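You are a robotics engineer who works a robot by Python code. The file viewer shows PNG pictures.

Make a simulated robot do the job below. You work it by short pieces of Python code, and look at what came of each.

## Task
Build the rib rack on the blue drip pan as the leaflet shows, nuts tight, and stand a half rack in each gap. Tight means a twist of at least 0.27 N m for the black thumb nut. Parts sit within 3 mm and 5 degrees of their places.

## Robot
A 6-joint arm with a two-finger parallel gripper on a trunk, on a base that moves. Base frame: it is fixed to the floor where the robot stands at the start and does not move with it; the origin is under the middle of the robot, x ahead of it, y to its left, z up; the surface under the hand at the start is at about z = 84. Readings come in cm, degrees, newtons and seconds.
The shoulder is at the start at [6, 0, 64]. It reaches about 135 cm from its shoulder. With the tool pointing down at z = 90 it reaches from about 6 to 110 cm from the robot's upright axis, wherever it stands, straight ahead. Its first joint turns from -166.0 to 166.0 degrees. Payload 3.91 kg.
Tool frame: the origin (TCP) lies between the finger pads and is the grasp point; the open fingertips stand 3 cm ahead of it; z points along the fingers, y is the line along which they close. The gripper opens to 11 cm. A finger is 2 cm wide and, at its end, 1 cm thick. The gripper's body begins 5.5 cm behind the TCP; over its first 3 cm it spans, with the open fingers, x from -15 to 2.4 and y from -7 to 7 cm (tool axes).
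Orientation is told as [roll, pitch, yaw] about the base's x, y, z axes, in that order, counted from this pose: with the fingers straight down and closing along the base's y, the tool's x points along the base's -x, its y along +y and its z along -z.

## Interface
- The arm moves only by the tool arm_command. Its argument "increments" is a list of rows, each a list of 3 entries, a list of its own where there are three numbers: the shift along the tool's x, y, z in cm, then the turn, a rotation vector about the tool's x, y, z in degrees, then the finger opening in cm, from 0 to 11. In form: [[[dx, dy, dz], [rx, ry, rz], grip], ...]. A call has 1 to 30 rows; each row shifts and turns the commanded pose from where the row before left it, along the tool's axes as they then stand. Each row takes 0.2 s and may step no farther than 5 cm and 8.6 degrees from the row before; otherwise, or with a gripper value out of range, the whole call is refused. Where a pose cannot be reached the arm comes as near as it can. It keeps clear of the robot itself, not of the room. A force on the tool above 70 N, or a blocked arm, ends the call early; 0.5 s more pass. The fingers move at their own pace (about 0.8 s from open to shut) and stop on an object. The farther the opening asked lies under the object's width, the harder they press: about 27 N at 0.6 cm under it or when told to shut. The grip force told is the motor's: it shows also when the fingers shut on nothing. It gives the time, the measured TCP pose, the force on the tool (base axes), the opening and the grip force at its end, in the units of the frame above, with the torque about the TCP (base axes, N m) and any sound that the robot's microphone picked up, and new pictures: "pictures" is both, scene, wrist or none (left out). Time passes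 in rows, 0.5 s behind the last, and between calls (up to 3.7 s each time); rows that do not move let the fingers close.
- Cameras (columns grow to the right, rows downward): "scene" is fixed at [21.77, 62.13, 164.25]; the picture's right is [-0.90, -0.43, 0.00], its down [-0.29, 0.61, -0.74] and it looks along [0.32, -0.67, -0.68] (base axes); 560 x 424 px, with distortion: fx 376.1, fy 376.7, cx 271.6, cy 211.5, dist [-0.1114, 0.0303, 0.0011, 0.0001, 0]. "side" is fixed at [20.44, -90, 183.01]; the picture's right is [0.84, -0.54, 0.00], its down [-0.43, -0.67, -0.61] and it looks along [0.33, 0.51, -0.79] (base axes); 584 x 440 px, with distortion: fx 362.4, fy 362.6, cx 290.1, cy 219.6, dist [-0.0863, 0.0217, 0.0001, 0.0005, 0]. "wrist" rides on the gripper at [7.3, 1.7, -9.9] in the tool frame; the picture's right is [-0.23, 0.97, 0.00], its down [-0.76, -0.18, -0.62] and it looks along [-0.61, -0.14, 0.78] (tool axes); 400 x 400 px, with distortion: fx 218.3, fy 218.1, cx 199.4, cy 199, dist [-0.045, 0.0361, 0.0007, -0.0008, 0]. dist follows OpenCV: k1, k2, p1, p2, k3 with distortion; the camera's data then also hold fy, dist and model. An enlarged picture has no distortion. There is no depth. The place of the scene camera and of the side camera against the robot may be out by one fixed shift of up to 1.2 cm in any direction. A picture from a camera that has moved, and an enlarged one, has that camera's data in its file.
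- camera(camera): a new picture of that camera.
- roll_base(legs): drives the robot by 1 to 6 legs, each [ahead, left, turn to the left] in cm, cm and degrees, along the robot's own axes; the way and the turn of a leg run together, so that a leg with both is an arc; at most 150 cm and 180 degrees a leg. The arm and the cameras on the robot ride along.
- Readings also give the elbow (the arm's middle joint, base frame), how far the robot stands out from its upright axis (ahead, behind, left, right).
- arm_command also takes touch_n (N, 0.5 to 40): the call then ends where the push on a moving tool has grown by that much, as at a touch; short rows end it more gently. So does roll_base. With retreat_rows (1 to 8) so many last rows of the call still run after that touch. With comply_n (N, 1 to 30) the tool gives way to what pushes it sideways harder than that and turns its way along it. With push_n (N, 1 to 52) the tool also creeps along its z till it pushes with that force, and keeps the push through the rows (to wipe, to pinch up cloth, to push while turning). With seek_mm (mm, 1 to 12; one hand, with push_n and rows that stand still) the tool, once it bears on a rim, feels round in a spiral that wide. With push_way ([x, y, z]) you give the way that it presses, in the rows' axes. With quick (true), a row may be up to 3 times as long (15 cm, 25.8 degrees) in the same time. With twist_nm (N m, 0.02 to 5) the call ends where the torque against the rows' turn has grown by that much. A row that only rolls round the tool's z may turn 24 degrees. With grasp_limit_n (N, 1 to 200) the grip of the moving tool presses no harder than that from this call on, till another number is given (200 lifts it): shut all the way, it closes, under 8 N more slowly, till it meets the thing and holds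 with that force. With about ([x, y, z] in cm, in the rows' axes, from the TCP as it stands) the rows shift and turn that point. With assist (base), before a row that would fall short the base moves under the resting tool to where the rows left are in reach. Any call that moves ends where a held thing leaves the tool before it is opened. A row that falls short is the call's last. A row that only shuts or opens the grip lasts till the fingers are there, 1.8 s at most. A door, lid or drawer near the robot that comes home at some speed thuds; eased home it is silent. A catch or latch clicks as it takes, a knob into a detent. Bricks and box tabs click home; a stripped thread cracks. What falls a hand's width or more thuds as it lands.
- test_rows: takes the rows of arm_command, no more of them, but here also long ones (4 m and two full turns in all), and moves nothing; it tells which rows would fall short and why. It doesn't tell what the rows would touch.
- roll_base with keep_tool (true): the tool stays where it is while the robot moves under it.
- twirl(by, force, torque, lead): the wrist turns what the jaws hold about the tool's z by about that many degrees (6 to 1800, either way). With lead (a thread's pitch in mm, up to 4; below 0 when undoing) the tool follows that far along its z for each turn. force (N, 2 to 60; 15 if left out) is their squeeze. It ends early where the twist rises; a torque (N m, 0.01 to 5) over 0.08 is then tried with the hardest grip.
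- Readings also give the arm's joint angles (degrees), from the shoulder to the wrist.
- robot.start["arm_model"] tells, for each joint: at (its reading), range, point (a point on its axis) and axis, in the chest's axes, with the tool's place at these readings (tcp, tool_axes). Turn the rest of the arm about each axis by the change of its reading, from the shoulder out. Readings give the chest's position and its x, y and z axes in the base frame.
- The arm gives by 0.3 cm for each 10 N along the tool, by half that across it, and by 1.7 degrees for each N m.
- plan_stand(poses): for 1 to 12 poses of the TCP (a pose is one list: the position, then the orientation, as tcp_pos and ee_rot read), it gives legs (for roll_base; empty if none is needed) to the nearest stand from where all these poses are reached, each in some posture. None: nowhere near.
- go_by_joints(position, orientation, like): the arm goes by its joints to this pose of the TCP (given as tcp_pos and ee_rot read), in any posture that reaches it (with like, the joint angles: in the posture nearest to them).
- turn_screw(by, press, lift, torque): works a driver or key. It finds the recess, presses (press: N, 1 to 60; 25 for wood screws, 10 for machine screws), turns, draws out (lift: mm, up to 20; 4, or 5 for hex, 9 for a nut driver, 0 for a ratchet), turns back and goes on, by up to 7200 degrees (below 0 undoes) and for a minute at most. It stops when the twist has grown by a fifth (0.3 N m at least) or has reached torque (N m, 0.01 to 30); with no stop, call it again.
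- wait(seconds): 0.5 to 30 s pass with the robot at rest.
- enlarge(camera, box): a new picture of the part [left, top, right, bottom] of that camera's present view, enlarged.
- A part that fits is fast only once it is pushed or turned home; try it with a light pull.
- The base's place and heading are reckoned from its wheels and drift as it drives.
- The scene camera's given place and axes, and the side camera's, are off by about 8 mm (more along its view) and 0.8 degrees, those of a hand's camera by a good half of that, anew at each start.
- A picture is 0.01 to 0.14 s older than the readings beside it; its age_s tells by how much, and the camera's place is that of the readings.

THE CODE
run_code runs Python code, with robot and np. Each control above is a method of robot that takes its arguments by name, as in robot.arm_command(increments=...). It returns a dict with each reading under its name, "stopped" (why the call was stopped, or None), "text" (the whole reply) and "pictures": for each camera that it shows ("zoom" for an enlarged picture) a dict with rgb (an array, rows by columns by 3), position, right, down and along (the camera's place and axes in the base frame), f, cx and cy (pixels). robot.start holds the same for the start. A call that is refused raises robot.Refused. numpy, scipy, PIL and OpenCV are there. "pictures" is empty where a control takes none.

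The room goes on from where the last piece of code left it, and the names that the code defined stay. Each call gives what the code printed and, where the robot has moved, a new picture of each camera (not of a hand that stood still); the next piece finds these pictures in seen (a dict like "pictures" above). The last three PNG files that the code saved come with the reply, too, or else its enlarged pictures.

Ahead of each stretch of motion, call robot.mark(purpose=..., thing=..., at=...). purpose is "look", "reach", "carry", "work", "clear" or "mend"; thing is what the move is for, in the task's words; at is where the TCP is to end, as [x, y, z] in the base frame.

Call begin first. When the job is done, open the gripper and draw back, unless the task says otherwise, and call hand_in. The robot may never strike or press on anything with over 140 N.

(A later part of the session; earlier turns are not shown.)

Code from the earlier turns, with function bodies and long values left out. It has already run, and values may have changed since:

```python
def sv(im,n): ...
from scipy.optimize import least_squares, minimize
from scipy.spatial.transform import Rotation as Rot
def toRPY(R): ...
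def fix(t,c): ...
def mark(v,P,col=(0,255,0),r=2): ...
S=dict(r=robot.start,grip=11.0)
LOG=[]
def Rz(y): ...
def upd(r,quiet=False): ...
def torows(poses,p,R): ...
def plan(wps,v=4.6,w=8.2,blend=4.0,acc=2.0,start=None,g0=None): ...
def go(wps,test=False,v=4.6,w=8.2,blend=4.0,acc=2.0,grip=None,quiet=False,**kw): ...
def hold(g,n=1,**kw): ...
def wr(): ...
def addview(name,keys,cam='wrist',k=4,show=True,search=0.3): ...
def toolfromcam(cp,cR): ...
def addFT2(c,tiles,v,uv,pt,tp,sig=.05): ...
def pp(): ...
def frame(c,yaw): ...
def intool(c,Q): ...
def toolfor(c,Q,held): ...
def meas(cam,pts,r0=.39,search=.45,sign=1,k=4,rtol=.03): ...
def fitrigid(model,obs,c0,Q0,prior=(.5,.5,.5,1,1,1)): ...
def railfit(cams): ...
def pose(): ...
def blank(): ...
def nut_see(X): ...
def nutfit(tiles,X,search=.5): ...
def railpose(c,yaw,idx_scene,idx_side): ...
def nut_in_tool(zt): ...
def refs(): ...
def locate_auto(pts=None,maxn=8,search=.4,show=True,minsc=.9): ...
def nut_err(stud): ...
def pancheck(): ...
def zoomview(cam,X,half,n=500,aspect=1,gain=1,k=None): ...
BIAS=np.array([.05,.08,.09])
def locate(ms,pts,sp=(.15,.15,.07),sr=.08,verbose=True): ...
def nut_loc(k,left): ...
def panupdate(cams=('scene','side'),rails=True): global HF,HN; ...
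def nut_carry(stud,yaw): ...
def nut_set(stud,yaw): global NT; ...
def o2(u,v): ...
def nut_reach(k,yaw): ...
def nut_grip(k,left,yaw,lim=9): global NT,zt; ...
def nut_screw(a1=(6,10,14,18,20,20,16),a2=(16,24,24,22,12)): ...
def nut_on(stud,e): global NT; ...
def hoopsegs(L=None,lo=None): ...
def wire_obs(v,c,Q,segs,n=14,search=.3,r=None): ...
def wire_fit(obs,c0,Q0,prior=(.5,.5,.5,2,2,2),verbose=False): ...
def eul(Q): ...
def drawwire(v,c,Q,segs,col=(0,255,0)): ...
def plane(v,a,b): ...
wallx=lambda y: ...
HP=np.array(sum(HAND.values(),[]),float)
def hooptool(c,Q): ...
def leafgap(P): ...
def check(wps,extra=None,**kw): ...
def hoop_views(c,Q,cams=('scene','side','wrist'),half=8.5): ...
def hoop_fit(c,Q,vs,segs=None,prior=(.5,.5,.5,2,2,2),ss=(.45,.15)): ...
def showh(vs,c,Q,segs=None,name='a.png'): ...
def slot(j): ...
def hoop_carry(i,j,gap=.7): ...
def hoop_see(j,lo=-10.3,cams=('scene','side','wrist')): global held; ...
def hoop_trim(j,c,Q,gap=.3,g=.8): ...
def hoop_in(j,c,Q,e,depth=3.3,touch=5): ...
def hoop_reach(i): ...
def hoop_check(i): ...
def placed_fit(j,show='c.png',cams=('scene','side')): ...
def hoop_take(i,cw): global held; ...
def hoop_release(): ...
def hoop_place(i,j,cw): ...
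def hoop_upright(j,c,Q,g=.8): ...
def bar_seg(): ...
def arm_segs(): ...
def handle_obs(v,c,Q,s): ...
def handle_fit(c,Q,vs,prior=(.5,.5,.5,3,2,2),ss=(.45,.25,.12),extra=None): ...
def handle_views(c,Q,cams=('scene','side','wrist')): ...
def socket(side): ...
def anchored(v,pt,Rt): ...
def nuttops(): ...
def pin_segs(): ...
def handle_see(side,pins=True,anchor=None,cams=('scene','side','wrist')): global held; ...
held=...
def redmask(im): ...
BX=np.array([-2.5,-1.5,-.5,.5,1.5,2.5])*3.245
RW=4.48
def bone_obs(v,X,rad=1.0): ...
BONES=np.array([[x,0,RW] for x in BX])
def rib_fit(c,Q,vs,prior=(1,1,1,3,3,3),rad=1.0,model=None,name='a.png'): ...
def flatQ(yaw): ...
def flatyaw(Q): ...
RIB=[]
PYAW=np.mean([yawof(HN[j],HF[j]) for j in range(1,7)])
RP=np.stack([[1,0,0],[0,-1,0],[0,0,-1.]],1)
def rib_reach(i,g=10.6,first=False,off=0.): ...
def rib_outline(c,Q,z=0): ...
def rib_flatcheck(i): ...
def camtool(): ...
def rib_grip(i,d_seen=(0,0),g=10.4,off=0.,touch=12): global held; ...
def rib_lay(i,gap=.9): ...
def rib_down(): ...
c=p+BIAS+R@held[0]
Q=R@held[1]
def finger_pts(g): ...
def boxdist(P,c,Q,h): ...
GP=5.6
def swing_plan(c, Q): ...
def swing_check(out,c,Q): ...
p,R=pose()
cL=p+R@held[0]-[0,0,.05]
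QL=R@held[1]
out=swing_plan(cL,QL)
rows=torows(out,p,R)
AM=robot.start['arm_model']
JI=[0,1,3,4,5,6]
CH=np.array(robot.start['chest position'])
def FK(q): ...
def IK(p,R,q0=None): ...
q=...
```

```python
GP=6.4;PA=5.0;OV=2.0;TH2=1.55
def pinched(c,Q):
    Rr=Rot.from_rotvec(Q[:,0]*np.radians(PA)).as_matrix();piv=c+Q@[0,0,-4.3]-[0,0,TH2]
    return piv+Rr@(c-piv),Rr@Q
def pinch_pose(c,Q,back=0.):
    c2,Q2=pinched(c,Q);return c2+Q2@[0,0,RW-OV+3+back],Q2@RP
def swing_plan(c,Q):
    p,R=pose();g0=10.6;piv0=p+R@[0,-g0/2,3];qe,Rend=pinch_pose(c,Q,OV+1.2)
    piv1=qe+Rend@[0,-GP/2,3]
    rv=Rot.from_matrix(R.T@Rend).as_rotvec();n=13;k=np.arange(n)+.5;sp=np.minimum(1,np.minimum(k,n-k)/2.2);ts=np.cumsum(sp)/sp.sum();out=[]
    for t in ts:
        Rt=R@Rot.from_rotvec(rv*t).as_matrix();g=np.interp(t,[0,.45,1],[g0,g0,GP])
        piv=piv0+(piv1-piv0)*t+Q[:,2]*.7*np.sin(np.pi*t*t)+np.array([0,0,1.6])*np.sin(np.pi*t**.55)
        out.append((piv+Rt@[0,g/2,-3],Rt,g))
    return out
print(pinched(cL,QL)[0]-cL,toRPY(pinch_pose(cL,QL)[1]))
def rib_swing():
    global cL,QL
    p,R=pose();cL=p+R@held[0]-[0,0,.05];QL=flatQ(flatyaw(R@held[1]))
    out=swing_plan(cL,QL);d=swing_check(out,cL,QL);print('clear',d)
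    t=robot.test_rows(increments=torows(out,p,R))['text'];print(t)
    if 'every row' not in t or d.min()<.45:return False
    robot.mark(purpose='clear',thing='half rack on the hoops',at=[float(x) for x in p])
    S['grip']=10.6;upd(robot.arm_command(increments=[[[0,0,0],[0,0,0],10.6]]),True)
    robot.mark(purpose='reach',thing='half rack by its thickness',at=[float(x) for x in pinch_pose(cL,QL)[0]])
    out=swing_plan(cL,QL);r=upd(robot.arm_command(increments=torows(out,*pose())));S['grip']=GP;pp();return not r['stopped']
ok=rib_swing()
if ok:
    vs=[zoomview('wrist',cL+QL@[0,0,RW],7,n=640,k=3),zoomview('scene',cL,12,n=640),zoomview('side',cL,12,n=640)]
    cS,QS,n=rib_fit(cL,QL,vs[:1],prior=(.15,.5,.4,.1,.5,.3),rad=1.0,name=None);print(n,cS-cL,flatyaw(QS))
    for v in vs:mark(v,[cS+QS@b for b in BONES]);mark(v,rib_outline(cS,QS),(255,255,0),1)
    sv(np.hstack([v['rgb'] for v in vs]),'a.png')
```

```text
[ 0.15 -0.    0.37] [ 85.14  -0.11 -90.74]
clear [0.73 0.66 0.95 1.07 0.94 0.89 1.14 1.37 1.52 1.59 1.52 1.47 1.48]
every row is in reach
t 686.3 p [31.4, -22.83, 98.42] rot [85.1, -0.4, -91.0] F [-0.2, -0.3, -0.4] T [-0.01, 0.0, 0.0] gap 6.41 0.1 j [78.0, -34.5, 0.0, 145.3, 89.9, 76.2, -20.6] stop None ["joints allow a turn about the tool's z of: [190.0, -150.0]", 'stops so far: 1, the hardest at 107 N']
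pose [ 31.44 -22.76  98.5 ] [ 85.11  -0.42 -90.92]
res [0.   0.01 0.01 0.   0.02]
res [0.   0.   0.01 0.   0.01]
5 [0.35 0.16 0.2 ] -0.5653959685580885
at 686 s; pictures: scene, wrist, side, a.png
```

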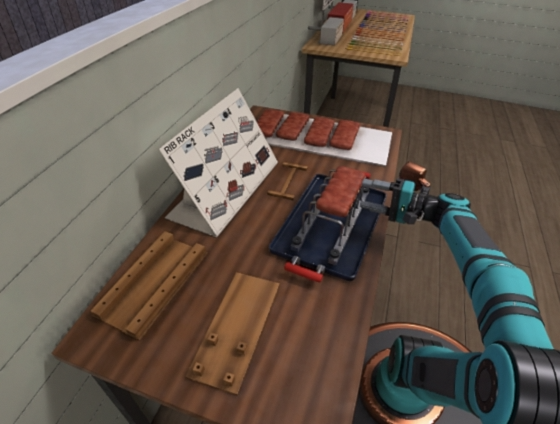

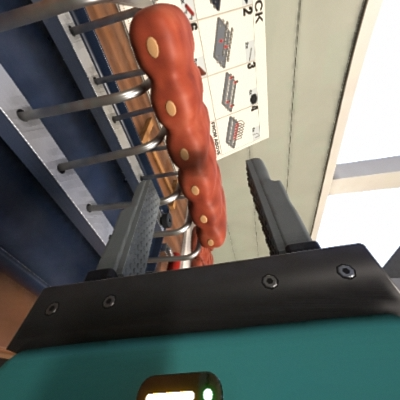

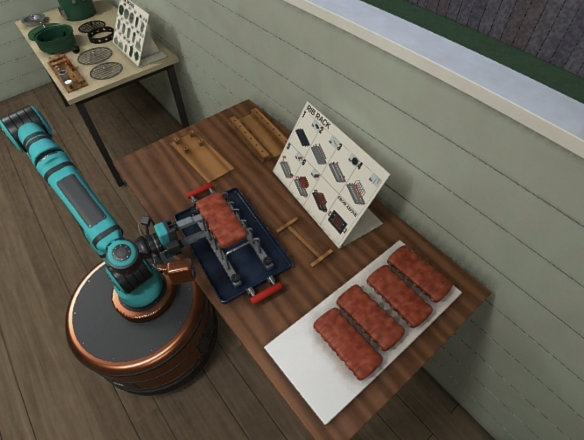

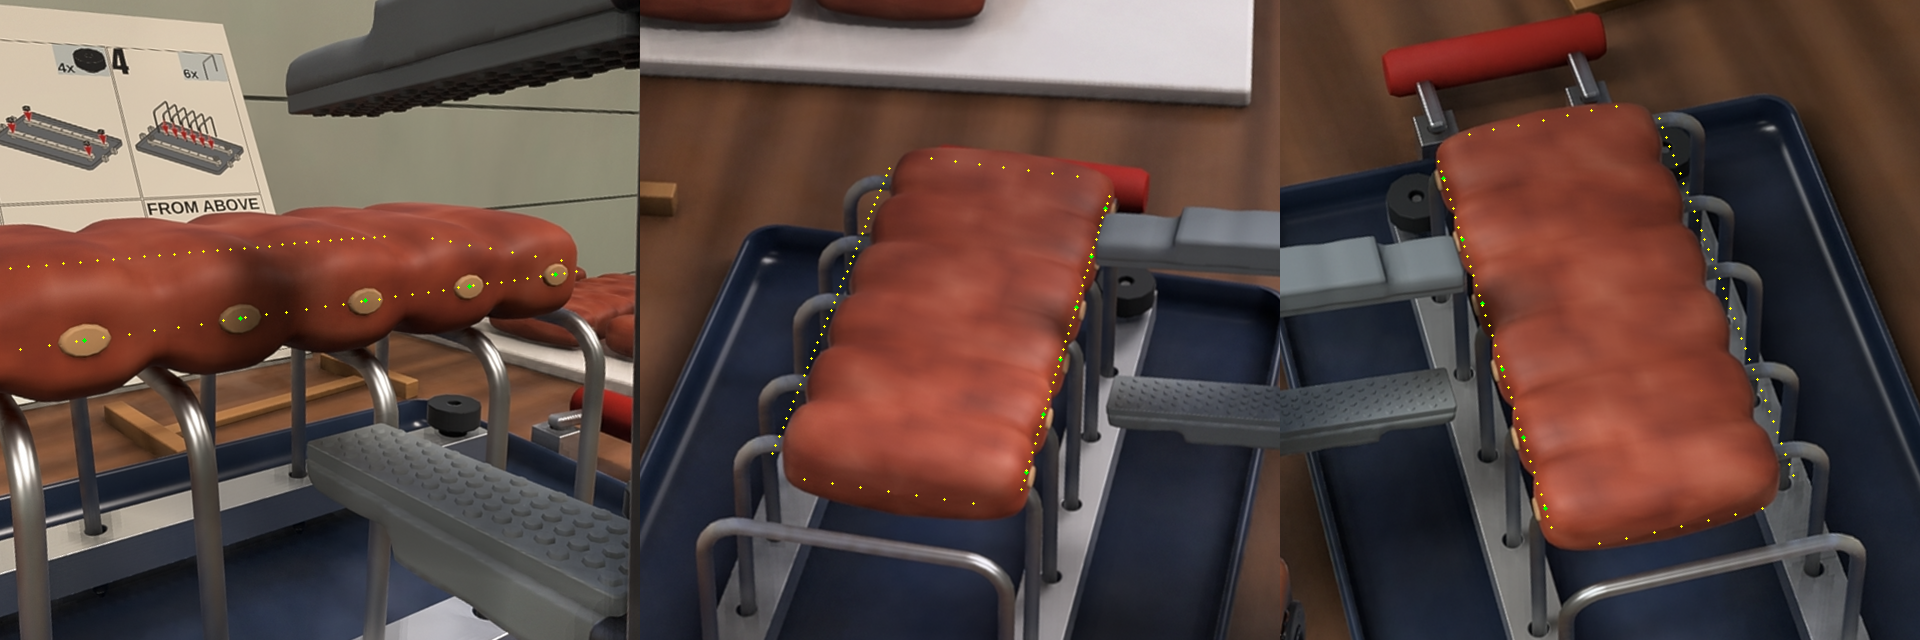

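```python
print(cS,QS,cL,QL); pp(); print(camtool()); print(pinch_pose(cS,QS)); print(toRPY(pinch_pose(cS,QS)[1])); print(BX,BONES)
for c in ['scene','side','wrist']:
    sv(robot.camera(camera=c)['pictures'][c]['rgb'],c+'.png')
```

```text
[ 40.16 -22.74  97.48] [[ 0.01  0.   -1.  ]
 [ 1.    0.    0.01]
 [ 0.   -1.    0.  ]] [ 39.81 -22.89  97.28] [[ 0.01  0.   -1.  ]
 [ 1.    0.    0.01]
 [ 0.   -1.    0.  ]]
pose [ 31.44 -22.76  98.5 ] [ 85.11  -0.42 -90.92]
(array([ 31.47, -22.69,  98.57]), array([[ 0.01,  0.09,  1.  ],
       [ 1.  ,  0.01, -0.02],
       [-0.01,  1.  , -0.09]]))
(array([ 34.85, -22.69,  98.32]), array([[ 0.01,  0.09,  1.  ],
       [ 1.  , -0.  , -0.01],
       [ 0.  ,  1.  , -0.09]]))
[ 85.     0.15 -90.57]
[-8.11 -4.87 -1.62  1.62  4.87  8.11] [[-8.11  0.    4.48]
 [-4.87  0.    4.48]
 [-1.62  0.    4.48]
 [ 1.62  0.    4.48]
 [ 4.87  0.    4.48]
 [ 8.11  0.    4.48]]
at 686 s; pictures: scene.png, side.png, wrist.png
```

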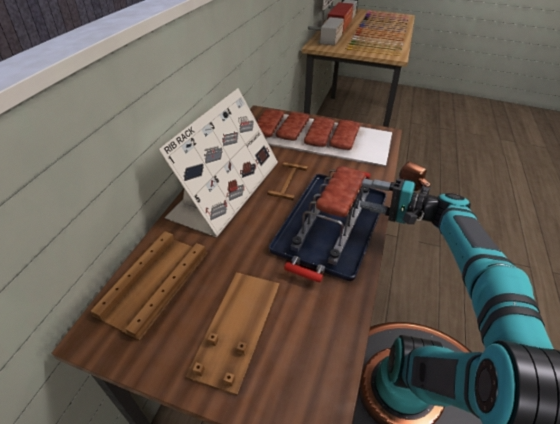

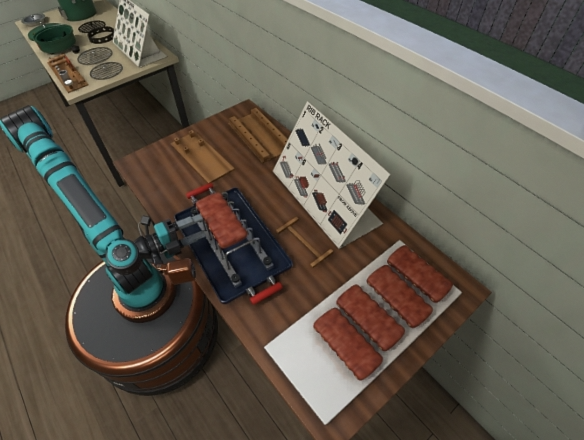

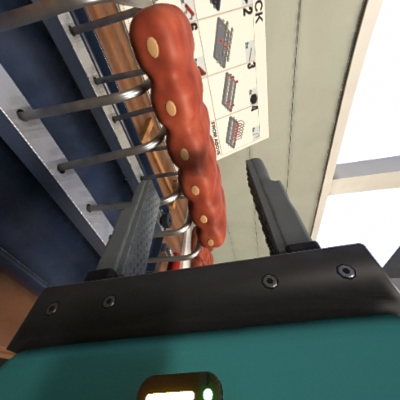

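```python
def rib_pinch(c,Q):
    global held
    a,A=camtool();p,R=pose();t,Rt=pinch_pose(c,Q);d=t-a;print('d',d)
    wps=[(p+d,R,GP)];rows,out=plan(wps,v=1.3,acc=1.5)
    tt=robot.test_rows(increments=rows)['text'];print(tt)
    if 'every row' not in tt:return False
    r=go(wps,v=1.3,acc=1.5,touch_n=8)
    if r['stopped']:return False
    a,A=camtool();print('off target',a-t)
    hold(0);a,A=camtool()
    held=(np.array([(A.T@(c-a))[0],0,RW-OV+3-(A.T@(a-t))[2]]),RP.T.copy());print('held',held[0]);return True
rib_pinch(cS,QS)
```

```text
d [ 3.38  0.   -0.25]
every row is in reach
t 688.2 p [34.72, -22.86, 98.26] rot [85.0, -0.4, -90.7] F [-0.2, 0.6, 0.1] T [-0.04, -0.01, -0.01] gap 6.41 0.1 j [70.1, -33.1, 0.0, 145.0, 93.2, 68.9, -21.9] stop None ["joints allow a turn about the tool's z of: [190.0, -150.0]", 'stops so far: 1, the hardest at 107 N']
off target [-0.09 -0.21 -0.08]
t 689.2 p [34.7, -22.9, 98.25] rot [85.1, -0.4, -90.7] F [0.0, -0.1, 0.0] T [0.03, -0.01, 0.03] gap 3.16 26.9 j [70.2, -33.0, 0.0, 145.0, 93.2, 69.0, -22.0] stop None ['mean force: [-0.41, -0.07, 0.05]', "joints allow a turn about the tool's z of: [190.0, -150.0]", 'stops so far: 1, the hardest at 107 N']
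held [0.28 0.   5.57]
at 689 s; pictures: scene, wrist, side
```

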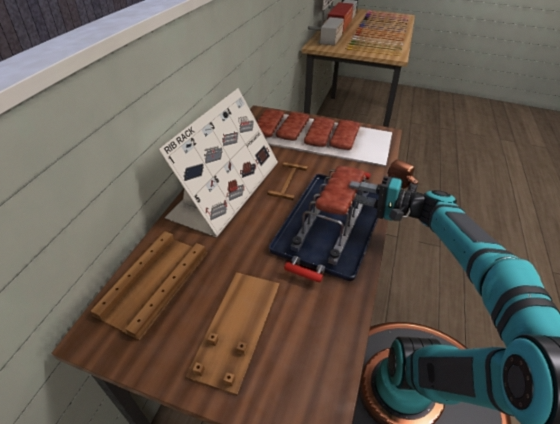

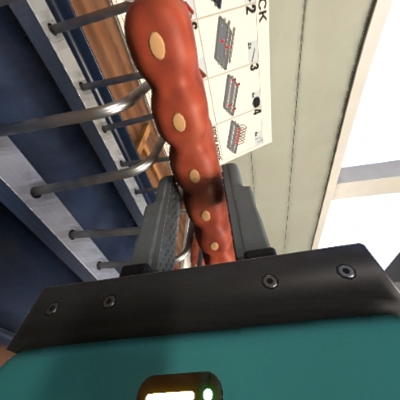

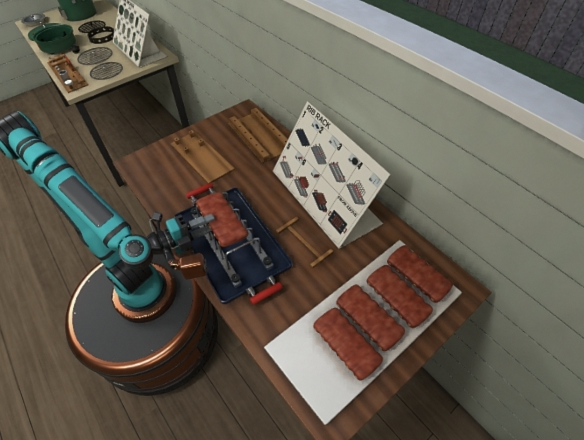

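```python
def gapc(k): return (slot(k)[0]+slot(k+1)[0])/2
print([gapc(k) for k in range(1,6)])
RB=np.array([[x,y,z] for x in(-10.1,0,10.1) for y in(-1.7,1.7) for z in(-4.5,4.5)])
def upright_plan(k,zc=101.9,n=22,dxy=(0,0)):
    p,R=pose();c0=p+R@held[0];Q0=R@held[1];Rf=Rz(PYAW);c1=gapc(k)*[1,1,0]+[dxy[0],dxy[1],zc]-BIAS
    # R = Rz(a) * Rroll(b) * R0
    R1=Rz(PYAW-90);rv=Rot.from_matrix(R.T@R1).as_rotvec()
    kk=np.arange(n)+.5;sp=np.minimum(1,np.minimum(kk,n-kk)/2.5);ts=np.cumsum(sp)/sp.sum();out=[]
    sm=lambda t,a,b:(lambda u:np.interp(u,np.linspace(0,1,41),np.r_[0,np.cumsum(np.minimum(1,np.minimum(np.arange(40)+.5,39.5-np.arange(40))/8))]/np.minimum(1,np.minimum(np.arange(40)+.5,39.5-np.arange(40))/8).sum()))(np.clip((t-a)/(b-a),0,1))
    for t in (np.arange(n)+1)/n:
        b=sm(t,.06,.9);a=sm(t,.16,1.0)
        Rt=Rot.from_euler('z',90*a,degrees=True).as_matrix()@R@Rot.from_rotvec(rv*b).as_matrix()
        s=sm(t,.12,1.0);c=c0+(c1-c0)*[s,s,0];c[2]=c0[2]+(103.0-c0[2])*sm(t,-.03,.36)+(c1[2]-103.0)*sm(t,.62,1.0)
        out.append((c-Rt@held[0],Rt,0.))
    return out
def upright_check(out):
    p,R=pose();rows=torows(out,p,R);ex=held[0]+RB@held[1].T
    low=[(q+ex@Rt.T)[:,2].min() for q,Rt,_ in out];print('rib low',np.array(low))
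    g=np.array([(leafgap(q+np.vstack([HP,ex])@Rt.T).min(),(q+HP@Rt.T)[:,2].min()) for q,Rt,_ in out]);print('leaf',g[:,0].min(),'hand low',g[:,1])
    print('steps',max(np.linalg.norm(r[0]) for r in rows),max(np.linalg.norm(r[1]) for r in rows))
    t=robot.test_rows(increments=rows)['text'];print(t);return rows,('every row' in t and g[:,0].min()>2)
out=upright_plan(1);rows,ok=upright_check(out);print(ok,out[-1][0],toRPY(out[-1][1]))
for j in (1,2): placed_fit(j,show='h%d.png'%j)
```

```text
[array([ 41.33, -14.14,  87.11]), array([ 41.29, -18.44,  87.11]), array([ 41.25, -22.74,  87.11]), array([ 41.2 , -27.04,  87.11]), array([ 41.16, -31.34,  87.11])]
rib low [96.21 96.94 97.57 98.09 98.51 98.91 99.19 99.08 98.82 98.6  98.42 98.29 98.21 98.17 98.09 97.97 97.89 97.8  97.68 97.52 97.36 97.31]
leaf 22.316573724519998 hand low [ 93.34  94.18  95.32  96.78  98.59 100.6  102.48 103.93 105.19 106.42 107.62 108.77 109.86 110.88 111.73 112.42 112.92 113.17 113.21 113.09 112.93
 112.88]
steps 1.32228638545845 8.35770961148731
every row is in reach
True [ 41.56 -14.22 107.38] [-0.    0.   -0.74]
placed 1 [ 41.42 -11.97  95.48] [-0.01  0.03 -0.85] top off [0.07 0.02 8.37]
placed 2 [ 41.29 -16.73  95.46] [ 2.35 -0.04 -0.03] top off [-0.02 -0.44  8.35]
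at 689 s; pictures: scene, wrist, side, h1.png, h2.png
```

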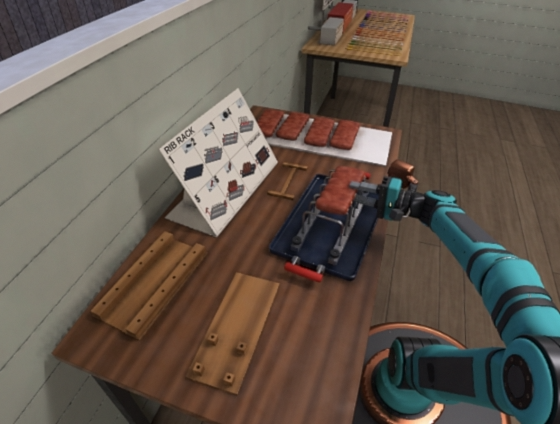

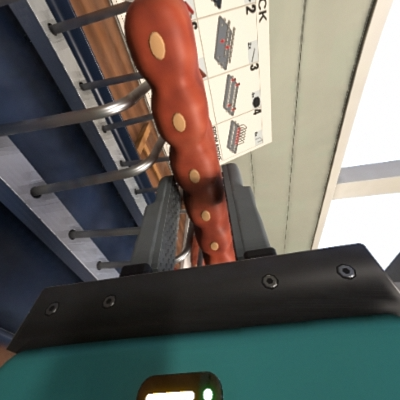

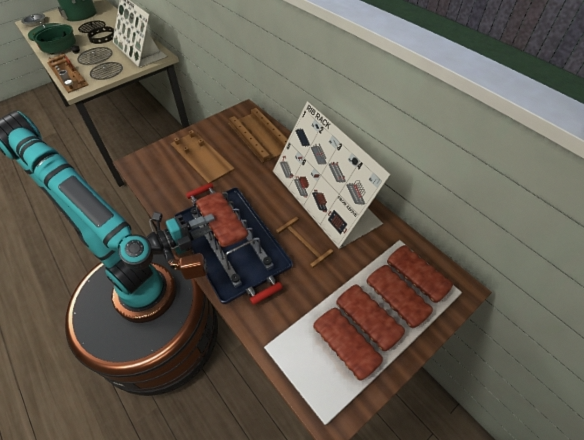

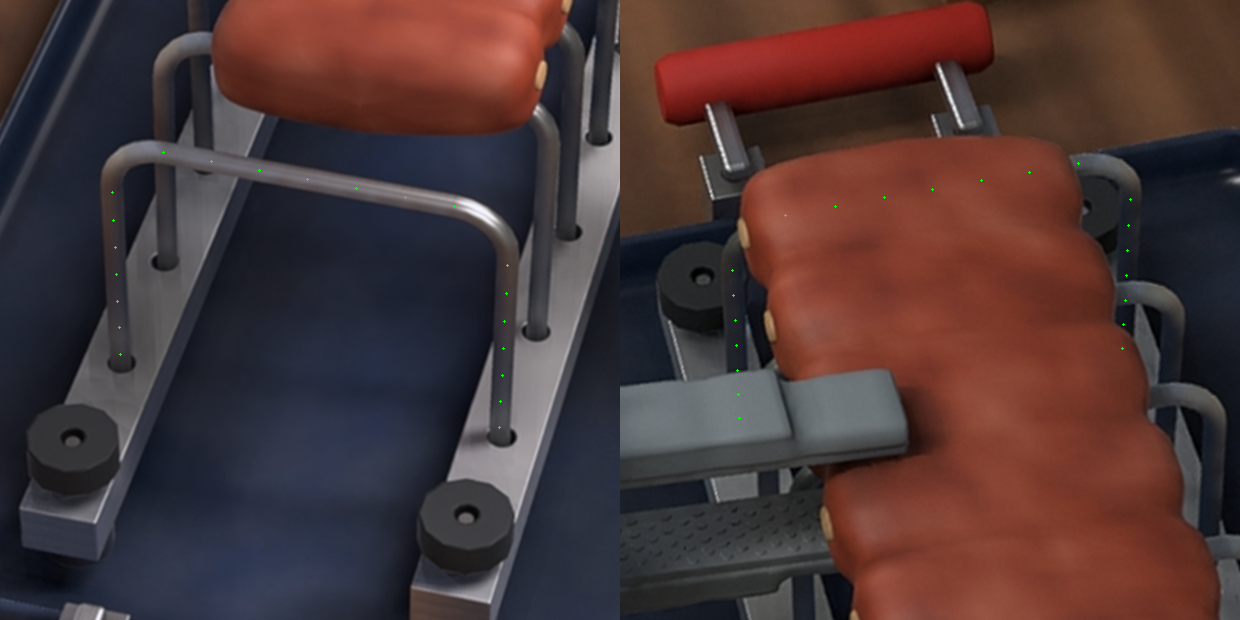

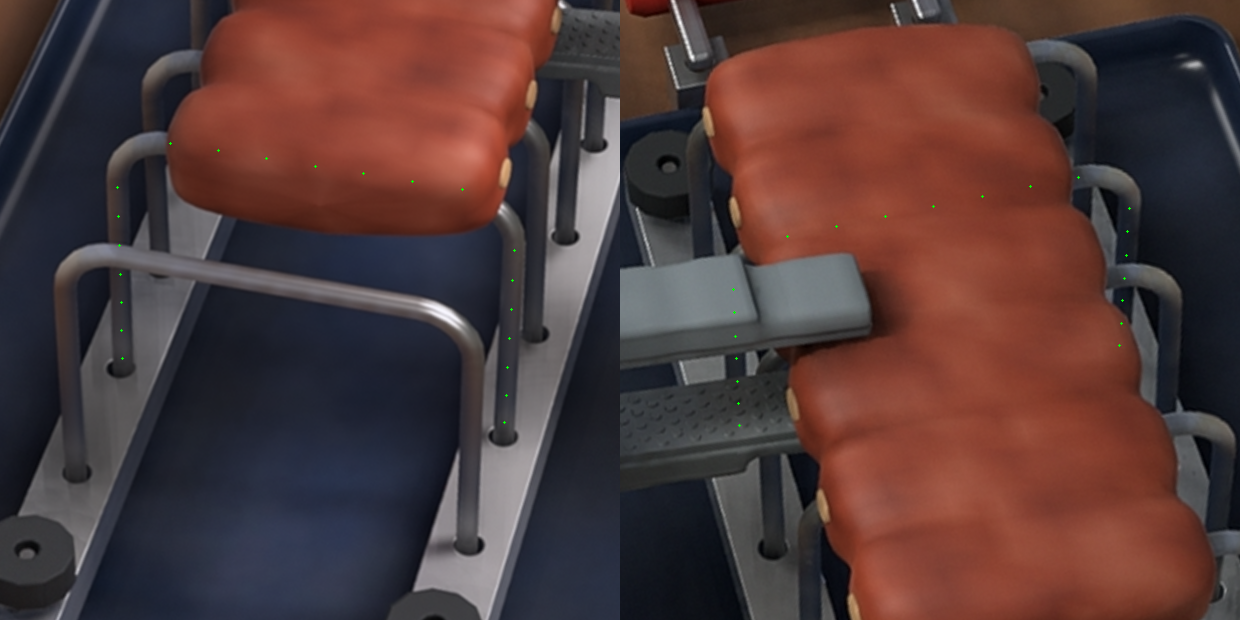

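```python
out=upright_plan(1,dxy=(0,-.17));rows=torows(out,*pose())
robot.mark(purpose='carry',thing='half rack into the first gap',at=[float(out[-1][0][0]),float(out[-1][0][1]),99.0])
r=upd(robot.arm_command(increments=rows));pp()
def rib_held_fit(name='a.png',cams=('scene','side','wrist')):
    a,A=camtool();c=a+A@held[0]+[0,0,.05];Q=A@held[1]
    vs=[zoomview(cam,c+[0,0,1],12,n=620) for cam in cams]
    c2,Q2,n=rib_fit(c,Q,vs,prior=(1,1,1,3,3,3),rad=1.0,name=name)
    print('expected',c,eul(Q),'seen',c2,eul(Q2),n);return c2,Q2
cH,QH=rib_held_fit()
```

```text
t 694.9 p [41.5, -14.21, 107.25] rot [0.5, -0.1, -0.8] F [-0.7, 0.3, -4.9] T [-0.01, -0.04, 0.01] gap 3.16 26.6 j [22.1, -20.5, 0.0, 108.2, 0.5, 92.3, -21.3] stop None ["joints allow a turn about the tool's z of: [190.0, -150.0]", 'stops so far: 1, the hardest at 107 N']
pose [ 41.52 -14.13 107.2 ] [ 0.51 -0.02 -0.76]
res [0.05 0.05 0.07 0.07 0.07 0.   0.02 0.02 0.03 0.03 0.11 0.11 0.09 0.07 0.05]
res [0.05 0.05 0.07 0.07 0.07 0.   0.02 0.02 0.03 0.03 0.11 0.11 0.09 0.07 0.05]
expected [ 41.25 -14.   101.64] [ -0.52  -0.07 179.28] seen [ 41.43 -14.01 101.76] [ -0.53  -0.23 178.74] 15
at 695 s; pictures: scene, wrist, side, a.png
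```

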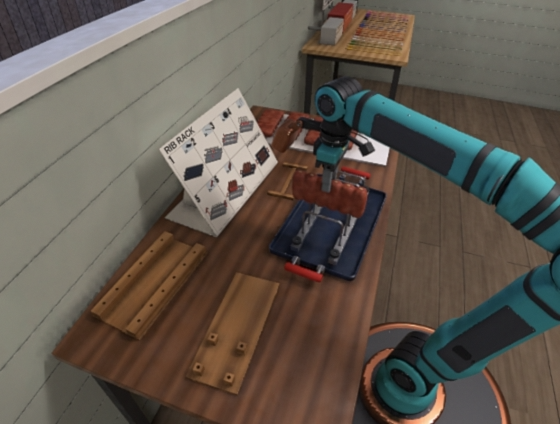

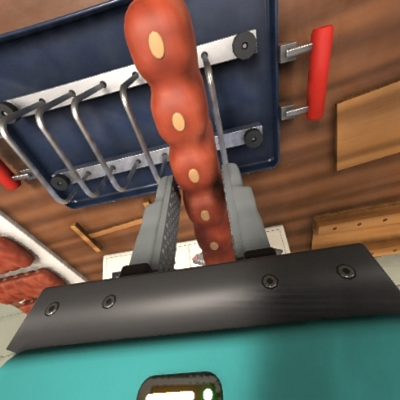

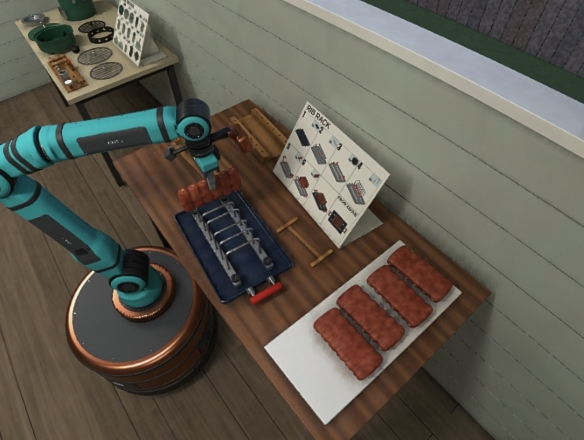

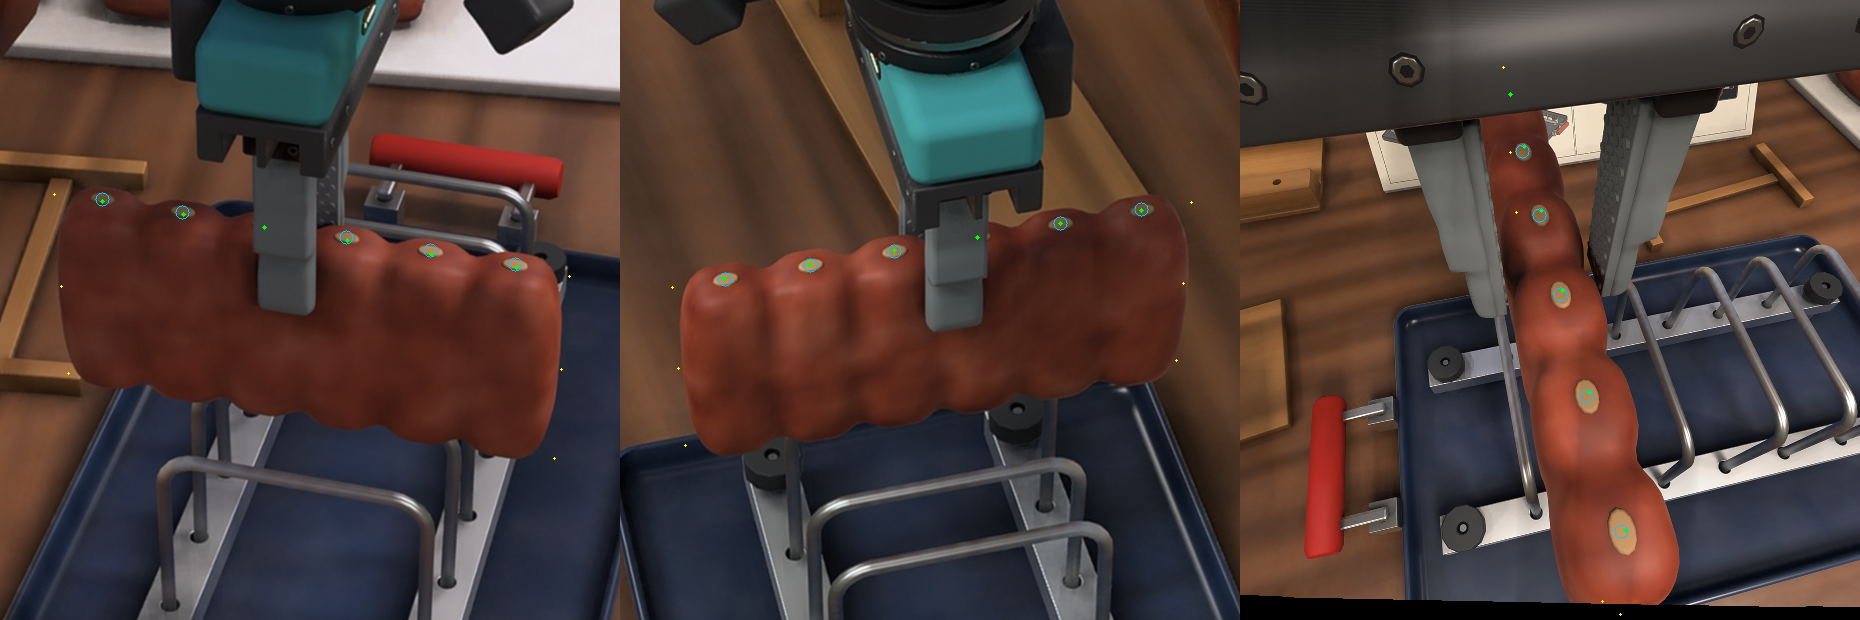

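```python
def rib_lower(k,cH,ye,yf=None,touch=4,ztip=96.05):
    p,R=pose();a,A=camtool();g=gapc(k);yf=g[1] if yf is None else yf
    dz=ztip+3-(p[2]+BIAS[2]);dx=(g[0]-cH[0])*.8
    wps=[(p+[dx,ye-cH[1],-.9],R,0),(p+[dx,ye-cH[1],-3],R,0),(p+[dx,yf-cH[1],dz],R,0)]
    r=go(wps,v=.5,acc=1,blend=.3,touch_n=touch);pp();return r
r=rib_lower(1,cH,-14.3,-14.2)
cH,QH=rib_held_fit()
```

```text
t 698.9 p [41.53, -14.52, 99.07] rot [0.5, -0.1, -0.8] F [-0.7, -0.8, -4.4] T [0.01, -0.02, -0.03] gap 3.16 26.9 j [22.7, -20.7, 0.0, 117.0, 0.6, 83.7, -21.9] stop None ["joints allow a turn about the tool's z of: [190.0, -150.0]", 'stops so far: 1, the hardest at 107 N']
pose [ 41.48 -14.57  99.  ] [ 0.56 -0.06 -0.73]
res [0.02 0.03 0.02 0.03 0.03 0.04 0.04 0.03 0.04 0.04 0.15 0.14 0.12 0.08 0.03]
res [0.02 0.03 0.02 0.03 0.03 0.04 0.04 0.03 0.04 0.04 0.15 0.14 0.12 0.08 0.03]
expected [ 41.16 -14.55  93.42] [ -0.62   0.02 179.33] seen [ 41.35 -14.45  93.61] [ -0.54  -0.2  178.89] 15
at 699 s; pictures: scene, wrist, side, a.png
```

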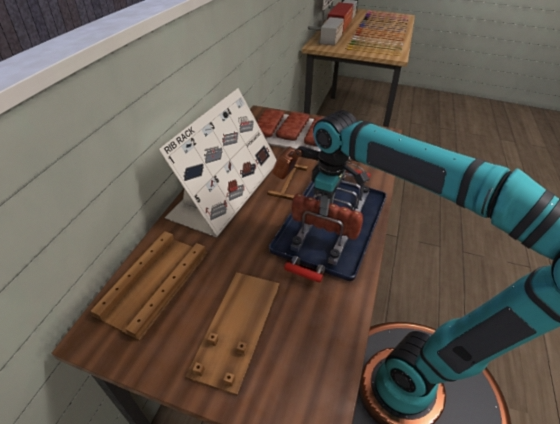

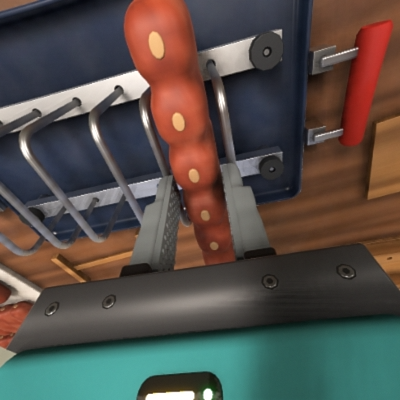

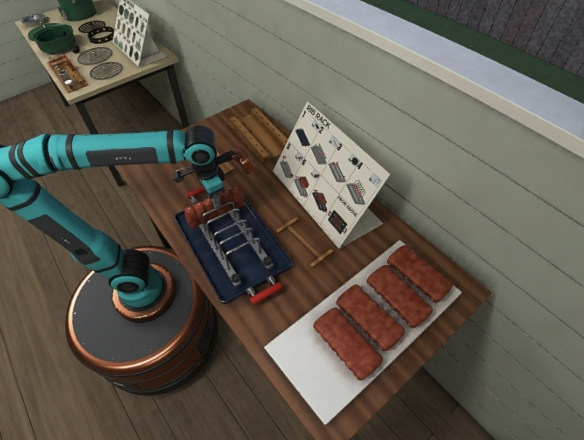

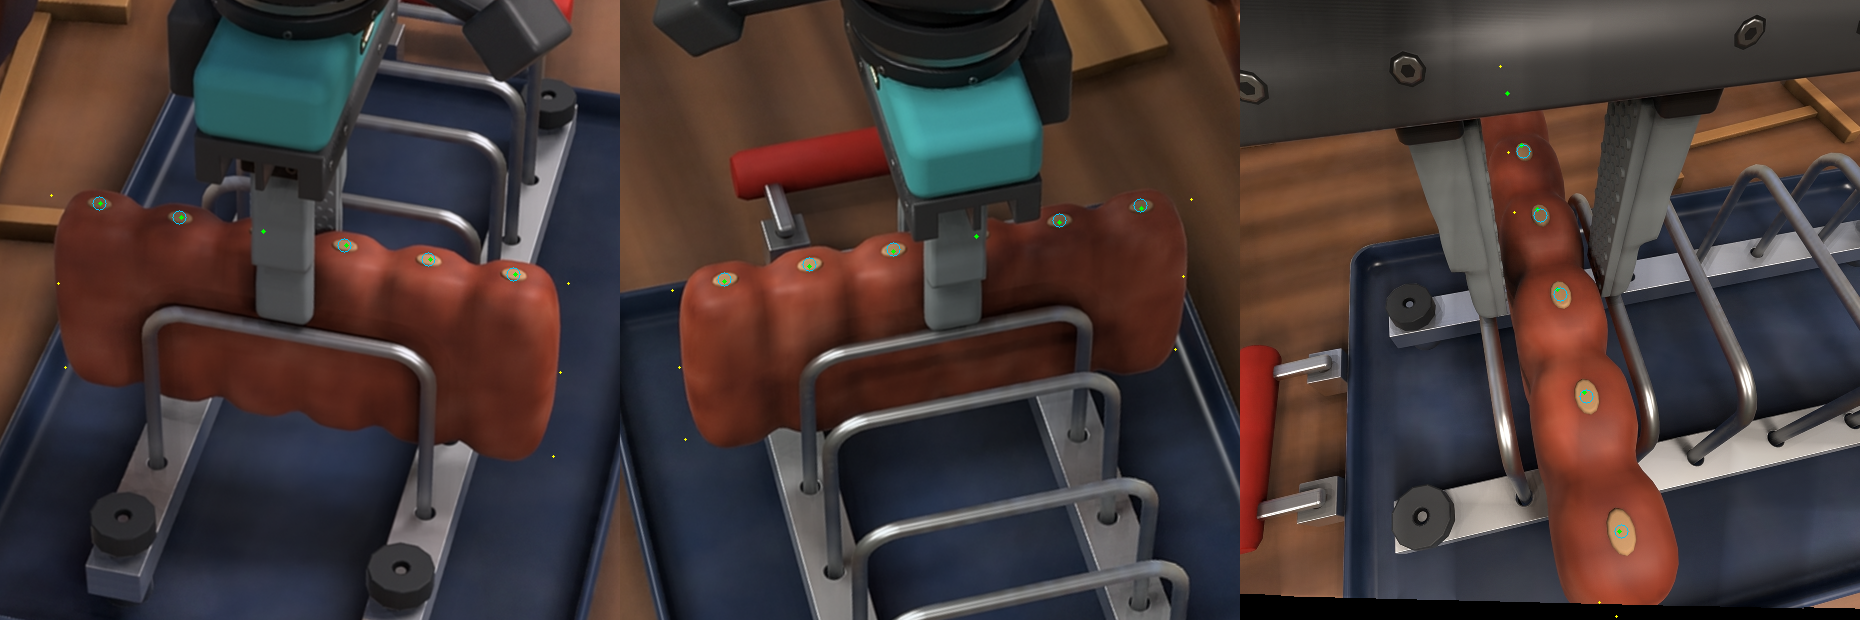

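```python
p,R=pose();r=go([(p+[0,.22,-.08],R,0)],v=.3,acc=1,touch_n=4);pp()
cH,QH=rib_held_fit(name=None)
def rib_release():
    p,R=pose();robot.mark(purpose='clear',thing='half rack in its gap',at=[float(x) for x in p])
    hold(3.8)
def rib_in(k,name='a.png',cams=('scene','side')):
    c=gapc(k)*[1,1,0]+[0,0,91.6];Q=Rz(PYAW)@RP.T
    vs=[zoomview(cam,c+[0,0,1],12,n=620) for cam in cams]
    c2,Q2,n=rib_fit(c,Q,vs,prior=(1,1,1,.5,3,3),rad=1.0,name=name)
    print('rib',k,'top-centre off',c2+Q2@[0,0,RW]-c-[0,0,RW],eul(Q2),n);return c2,Q2
if abs(cH[1]-gapc(1)[1])<.2:
    rib_release();rib_in(1,cams=('scene','side','wrist'))
```

```text
t 699.7 p [41.46, -14.38, 98.98] rot [0.5, -0.1, -0.8] F [-0.5, 0.1, -4.6] T [0.0, -0.02, 0.01] gap 3.16 27.0 j [22.4, -20.8, 0.0, 117.3, 0.5, 83.6, -21.7] stop None ["joints allow a turn about the tool's z of: [190.0, -150.0]", 'stops so far: 1, the hardest at 107 N']
pose [ 41.47 -14.41  98.92] [ 0.51 -0.07 -0.75]
res [0.01 0.04 0.02 0.03 0.03 0.04 0.03 0.03 0.03 0.02 0.09 0.09 0.07 0.04 0.01]
res [0.01 0.04 0.02 0.03 0.03 0.04 0.03 0.03 0.03 0.02 0.09 0.09 0.07 0.04 0.01]
expected [ 41.2  -14.39  93.33] [ -0.52   0.04 179.3 ] seen [ 41.35 -14.3   93.44] [ -0.45  -0.27 178.88] 15
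t 700.2 p [41.43, -14.34, 99.01] rot [0.5, -0.1, -0.8] F [-0.6, -0.1, 0.3] T [0.0, 0.02, 0.01] gap 3.77 0.0 j [22.4, -20.8, 0.0, 117.2, 0.5, 83.7, -21.6] stop None ['mean force: [-0.27, 0.06, -2.12]', "joints allow a turn about the tool's z of: [190.0, -150.0]", 'stops so far: 1, the hardest at 107 N']
res [0.02 0.02 0.02 0.03 0.04 0.07 0.06 0.04 0.03 0.02 0.05 0.05 0.05 0.05 0.04 0.04]
res [0.02 0.02 0.02 0.03 0.04 0.07 0.06 0.04 0.03 0.02 0.05 0.05 0.05 0.05 0.04 0.04]
rib 1 top-centre off [ 0.02 -0.21 -0.03] [ -0.    -0.31 178.74] 16
at 700 s; pictures: scene, wrist, side, a.png
```

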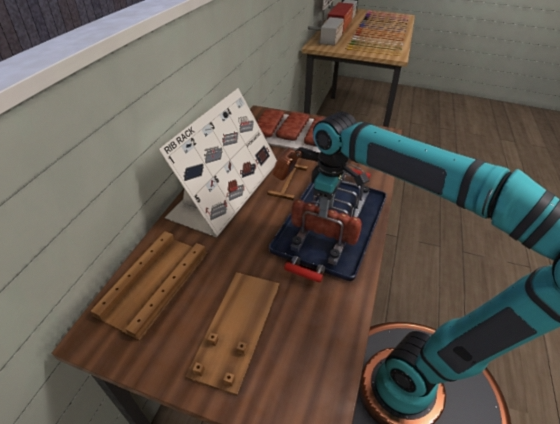

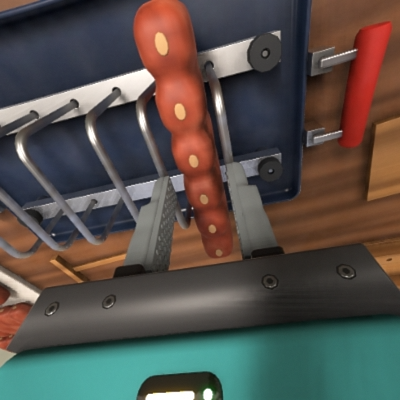

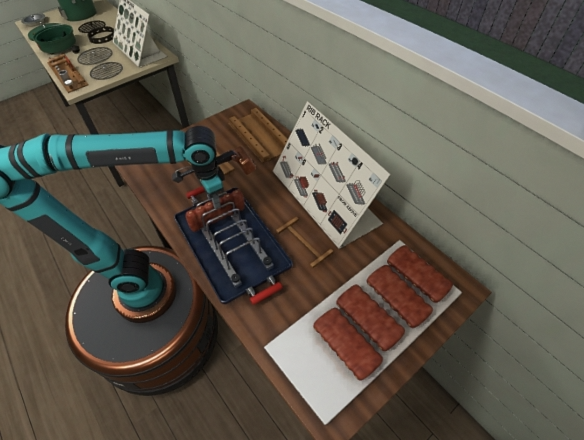

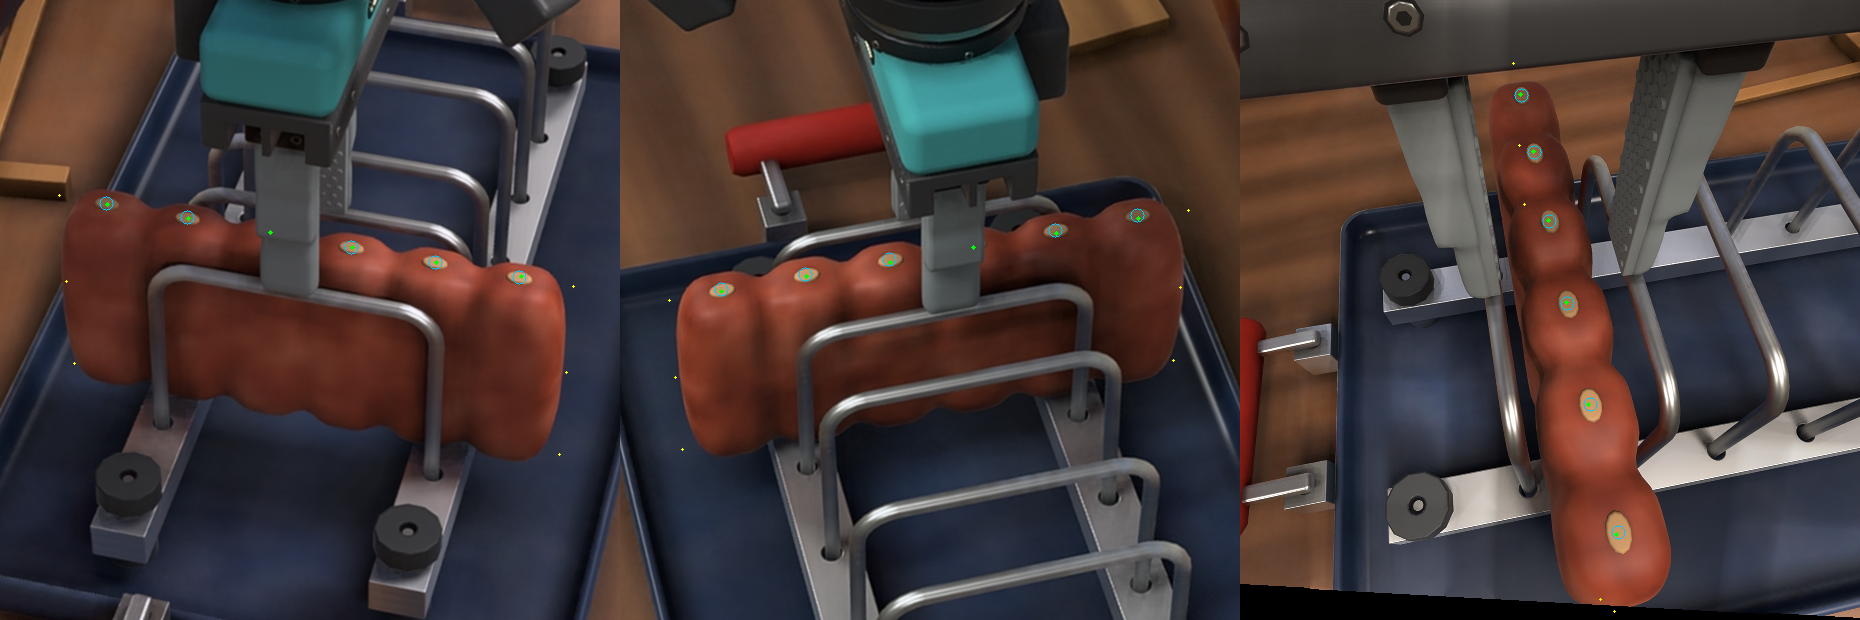

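```python
for i in range(1,5):
    c,Q=RIB[i];vs=[zoomview('side',c,12,n=600,aspect=1),zoomview('scene',c,12,n=600,aspect=1)]
    c2,Q2,n=rib_fit(c,Q,vs,prior=(1,1,.01,.01,3,.01),rad=1.2,name='r%d.png'%i if i<3 else None);print(i,n,c2,flatyaw(Q2),'moved',c2-c)
print(sorted(set(round(l['finger_gap'],2) for l in LOG if l.get('grasp_force',0)>20)))
```

```text
res [0.01 0.01 0.01 0.   0.01 0.02]
res [0.01 0.01 0.01 0.   0.01 0.02]
1 6 [ 51.91 -70.97  86.75] 5.058067849160007 moved [ 0.04  0.02 -0.  ]
res [0.01 0.01 0.   0.01 0.01 0.01]
res [0.01 0.01 0.   0.01 0.01 0.01]
2 6 [ 61.78 -68.67  86.75] 7.006769485845144 moved [ 0.03 -0.01 -0.  ]
res [0.01 0.01 0.01 0.03 0.02 0.03 0.07 0.03 0.03]
res [0.01 0.01 0.01 0.03 0.02 0.03 0.06 0.03 0.03]
3 9 [ 73.27 -68.32  86.73] 3.8869105710468914 moved [ 0.05  0.04 -0.02]
res [0.02 0.01 0.01 0.02 0.01 0.02 0.02 0.02 0.03 0.02 0.01]
res [0.02 0.01 0.01 0.02 0.01 0.02 0.02 0.02 0.03 0.02 0.01]
4 11 [ 83.74 -66.3   86.73] 8.111033105334055 moved [ 0.05  0.07 -0.02]
[0.47, 0.48, 2.06, 2.18, 2.19, 2.35, 2.36, 2.39, 2.4, 2.49, 3.16, 8.97, 9.88]
at 700 s; pictures: r1.png, r2.png
```

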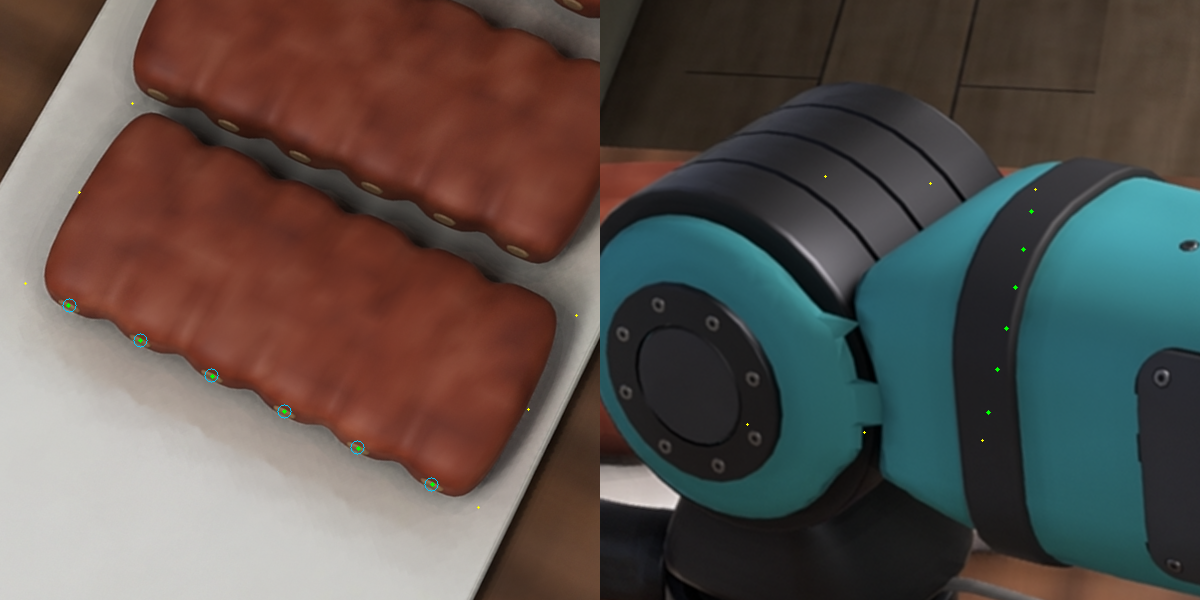

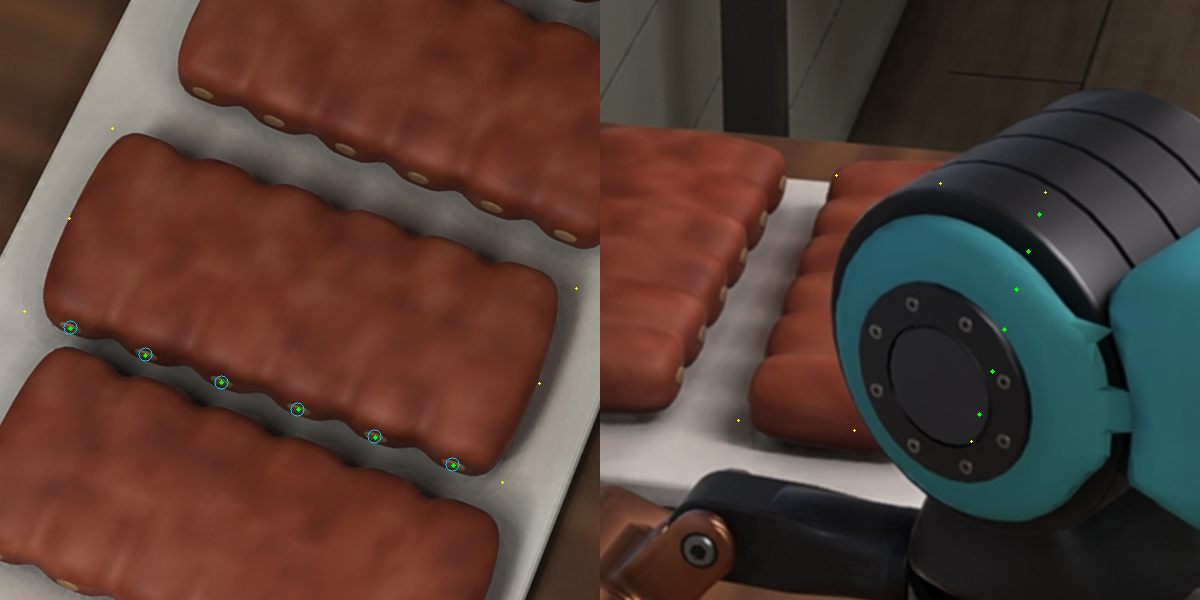

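```python
for i in range(1,5):
    c,Q=RIB[i];vs=[zoomview('side',c,12,n=600,aspect=1)]
    c2,Q2,n=rib_fit(c,Q,vs,prior=(1,1,.01,.01,3,.01),rad=1.2,name=None);RIB[i]=(np.r_[c2[:2],86.75],flatQ(flatyaw(Q2)))
c,Q=RIB[1];U,N_=Q[:,0],-Q[:,2];Rg=Rz(flatyaw(Q)-90)
print([(U@(RIB[2][0]+RIB[2][1]@[x,0,4.5]-c),N_@(RIB[2][0]+RIB[2][1]@[x,0,4.5]-c)) for x in(-10,0,10)])
GD1=2.95
q=c+U*11.45-N_*.15+[0,0,GD1]-BIAS;p,R=pose()
wps=[(p+[0,0,4.5],R,4.5),([q[0]-1,q[1]+9,102],Rz(-70),7.4),(q+[0,0,8],Rg,7.4),(q+[0,0,2.6],Rg,7.4)]
kw=dict(v=4.8,blend=[2.5,7,3.5],acc=2.8);gp=check(wps,**kw);go(wps,test=True,**kw)
if min(gp[:2])>2:
    robot.mark(purpose='reach',thing='half rack',at=[float(x) for x in c+[0,0,GD1]])
    go(wps,**kw);pp();tw=rib_flatcheck(1)
```

```text
res [0.01 0.01 0.01 0.   0.02 0.02]
res [0.01 0.01 0.01 0.   0.02 0.02]
res [0.01 0.01 0.   0.01 0.01 0.01]
res [0.01 0.01 0.   0.01 0.01 0.01]
res [0.01 0.01 0.01 0.01 0.   0.01]
res [0.01 0.01 0.01 0.01 0.   0.01]
res [0.01 0.01 0.01 0.   0.01 0.02]
res [0.01 0.01 0.01 0.   0.01 0.02]
[(np.float64(-8.727897264449656), np.float64(5.88165892201481)), (np.float64(1.2663596120201315), np.float64(5.542793923620964)), (np.float64(11.26061648848992), np.float64(5.203928925227112))]
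16 rows; leaflet gap 20.8 wall gap 37.0 hand low 97.7
16 rows
every row is in reach
t 704.4 p [50.62, -59.71, 92.35] rot [0.1, -0.1, -84.7] F [0.9, 0.2, -0.4] T [0.03, -0.01, 0.0] gap 7.37 0.1 j [53.2, 14.8, 0.0, 87.2, 0.0, 77.6, 31.6] stop None ["joints allow a turn about the tool's z of: [140.0, -200.0]", 'stops so far: 1, the hardest at 107 N']
pose [ 50.62 -59.68  92.38] [  0.09  -0.12 -84.74]
res [0.02 0.01 0.   0.   0.01 0.02]
res [0.02 0.01 0.   0.   0.01 0.02]
side sees 6 [ 51.91 -70.97  86.75] 5.007873958636423 moved [-0. -0. -0.]
at 704 s; pictures: scene, wrist, side, a.png
```

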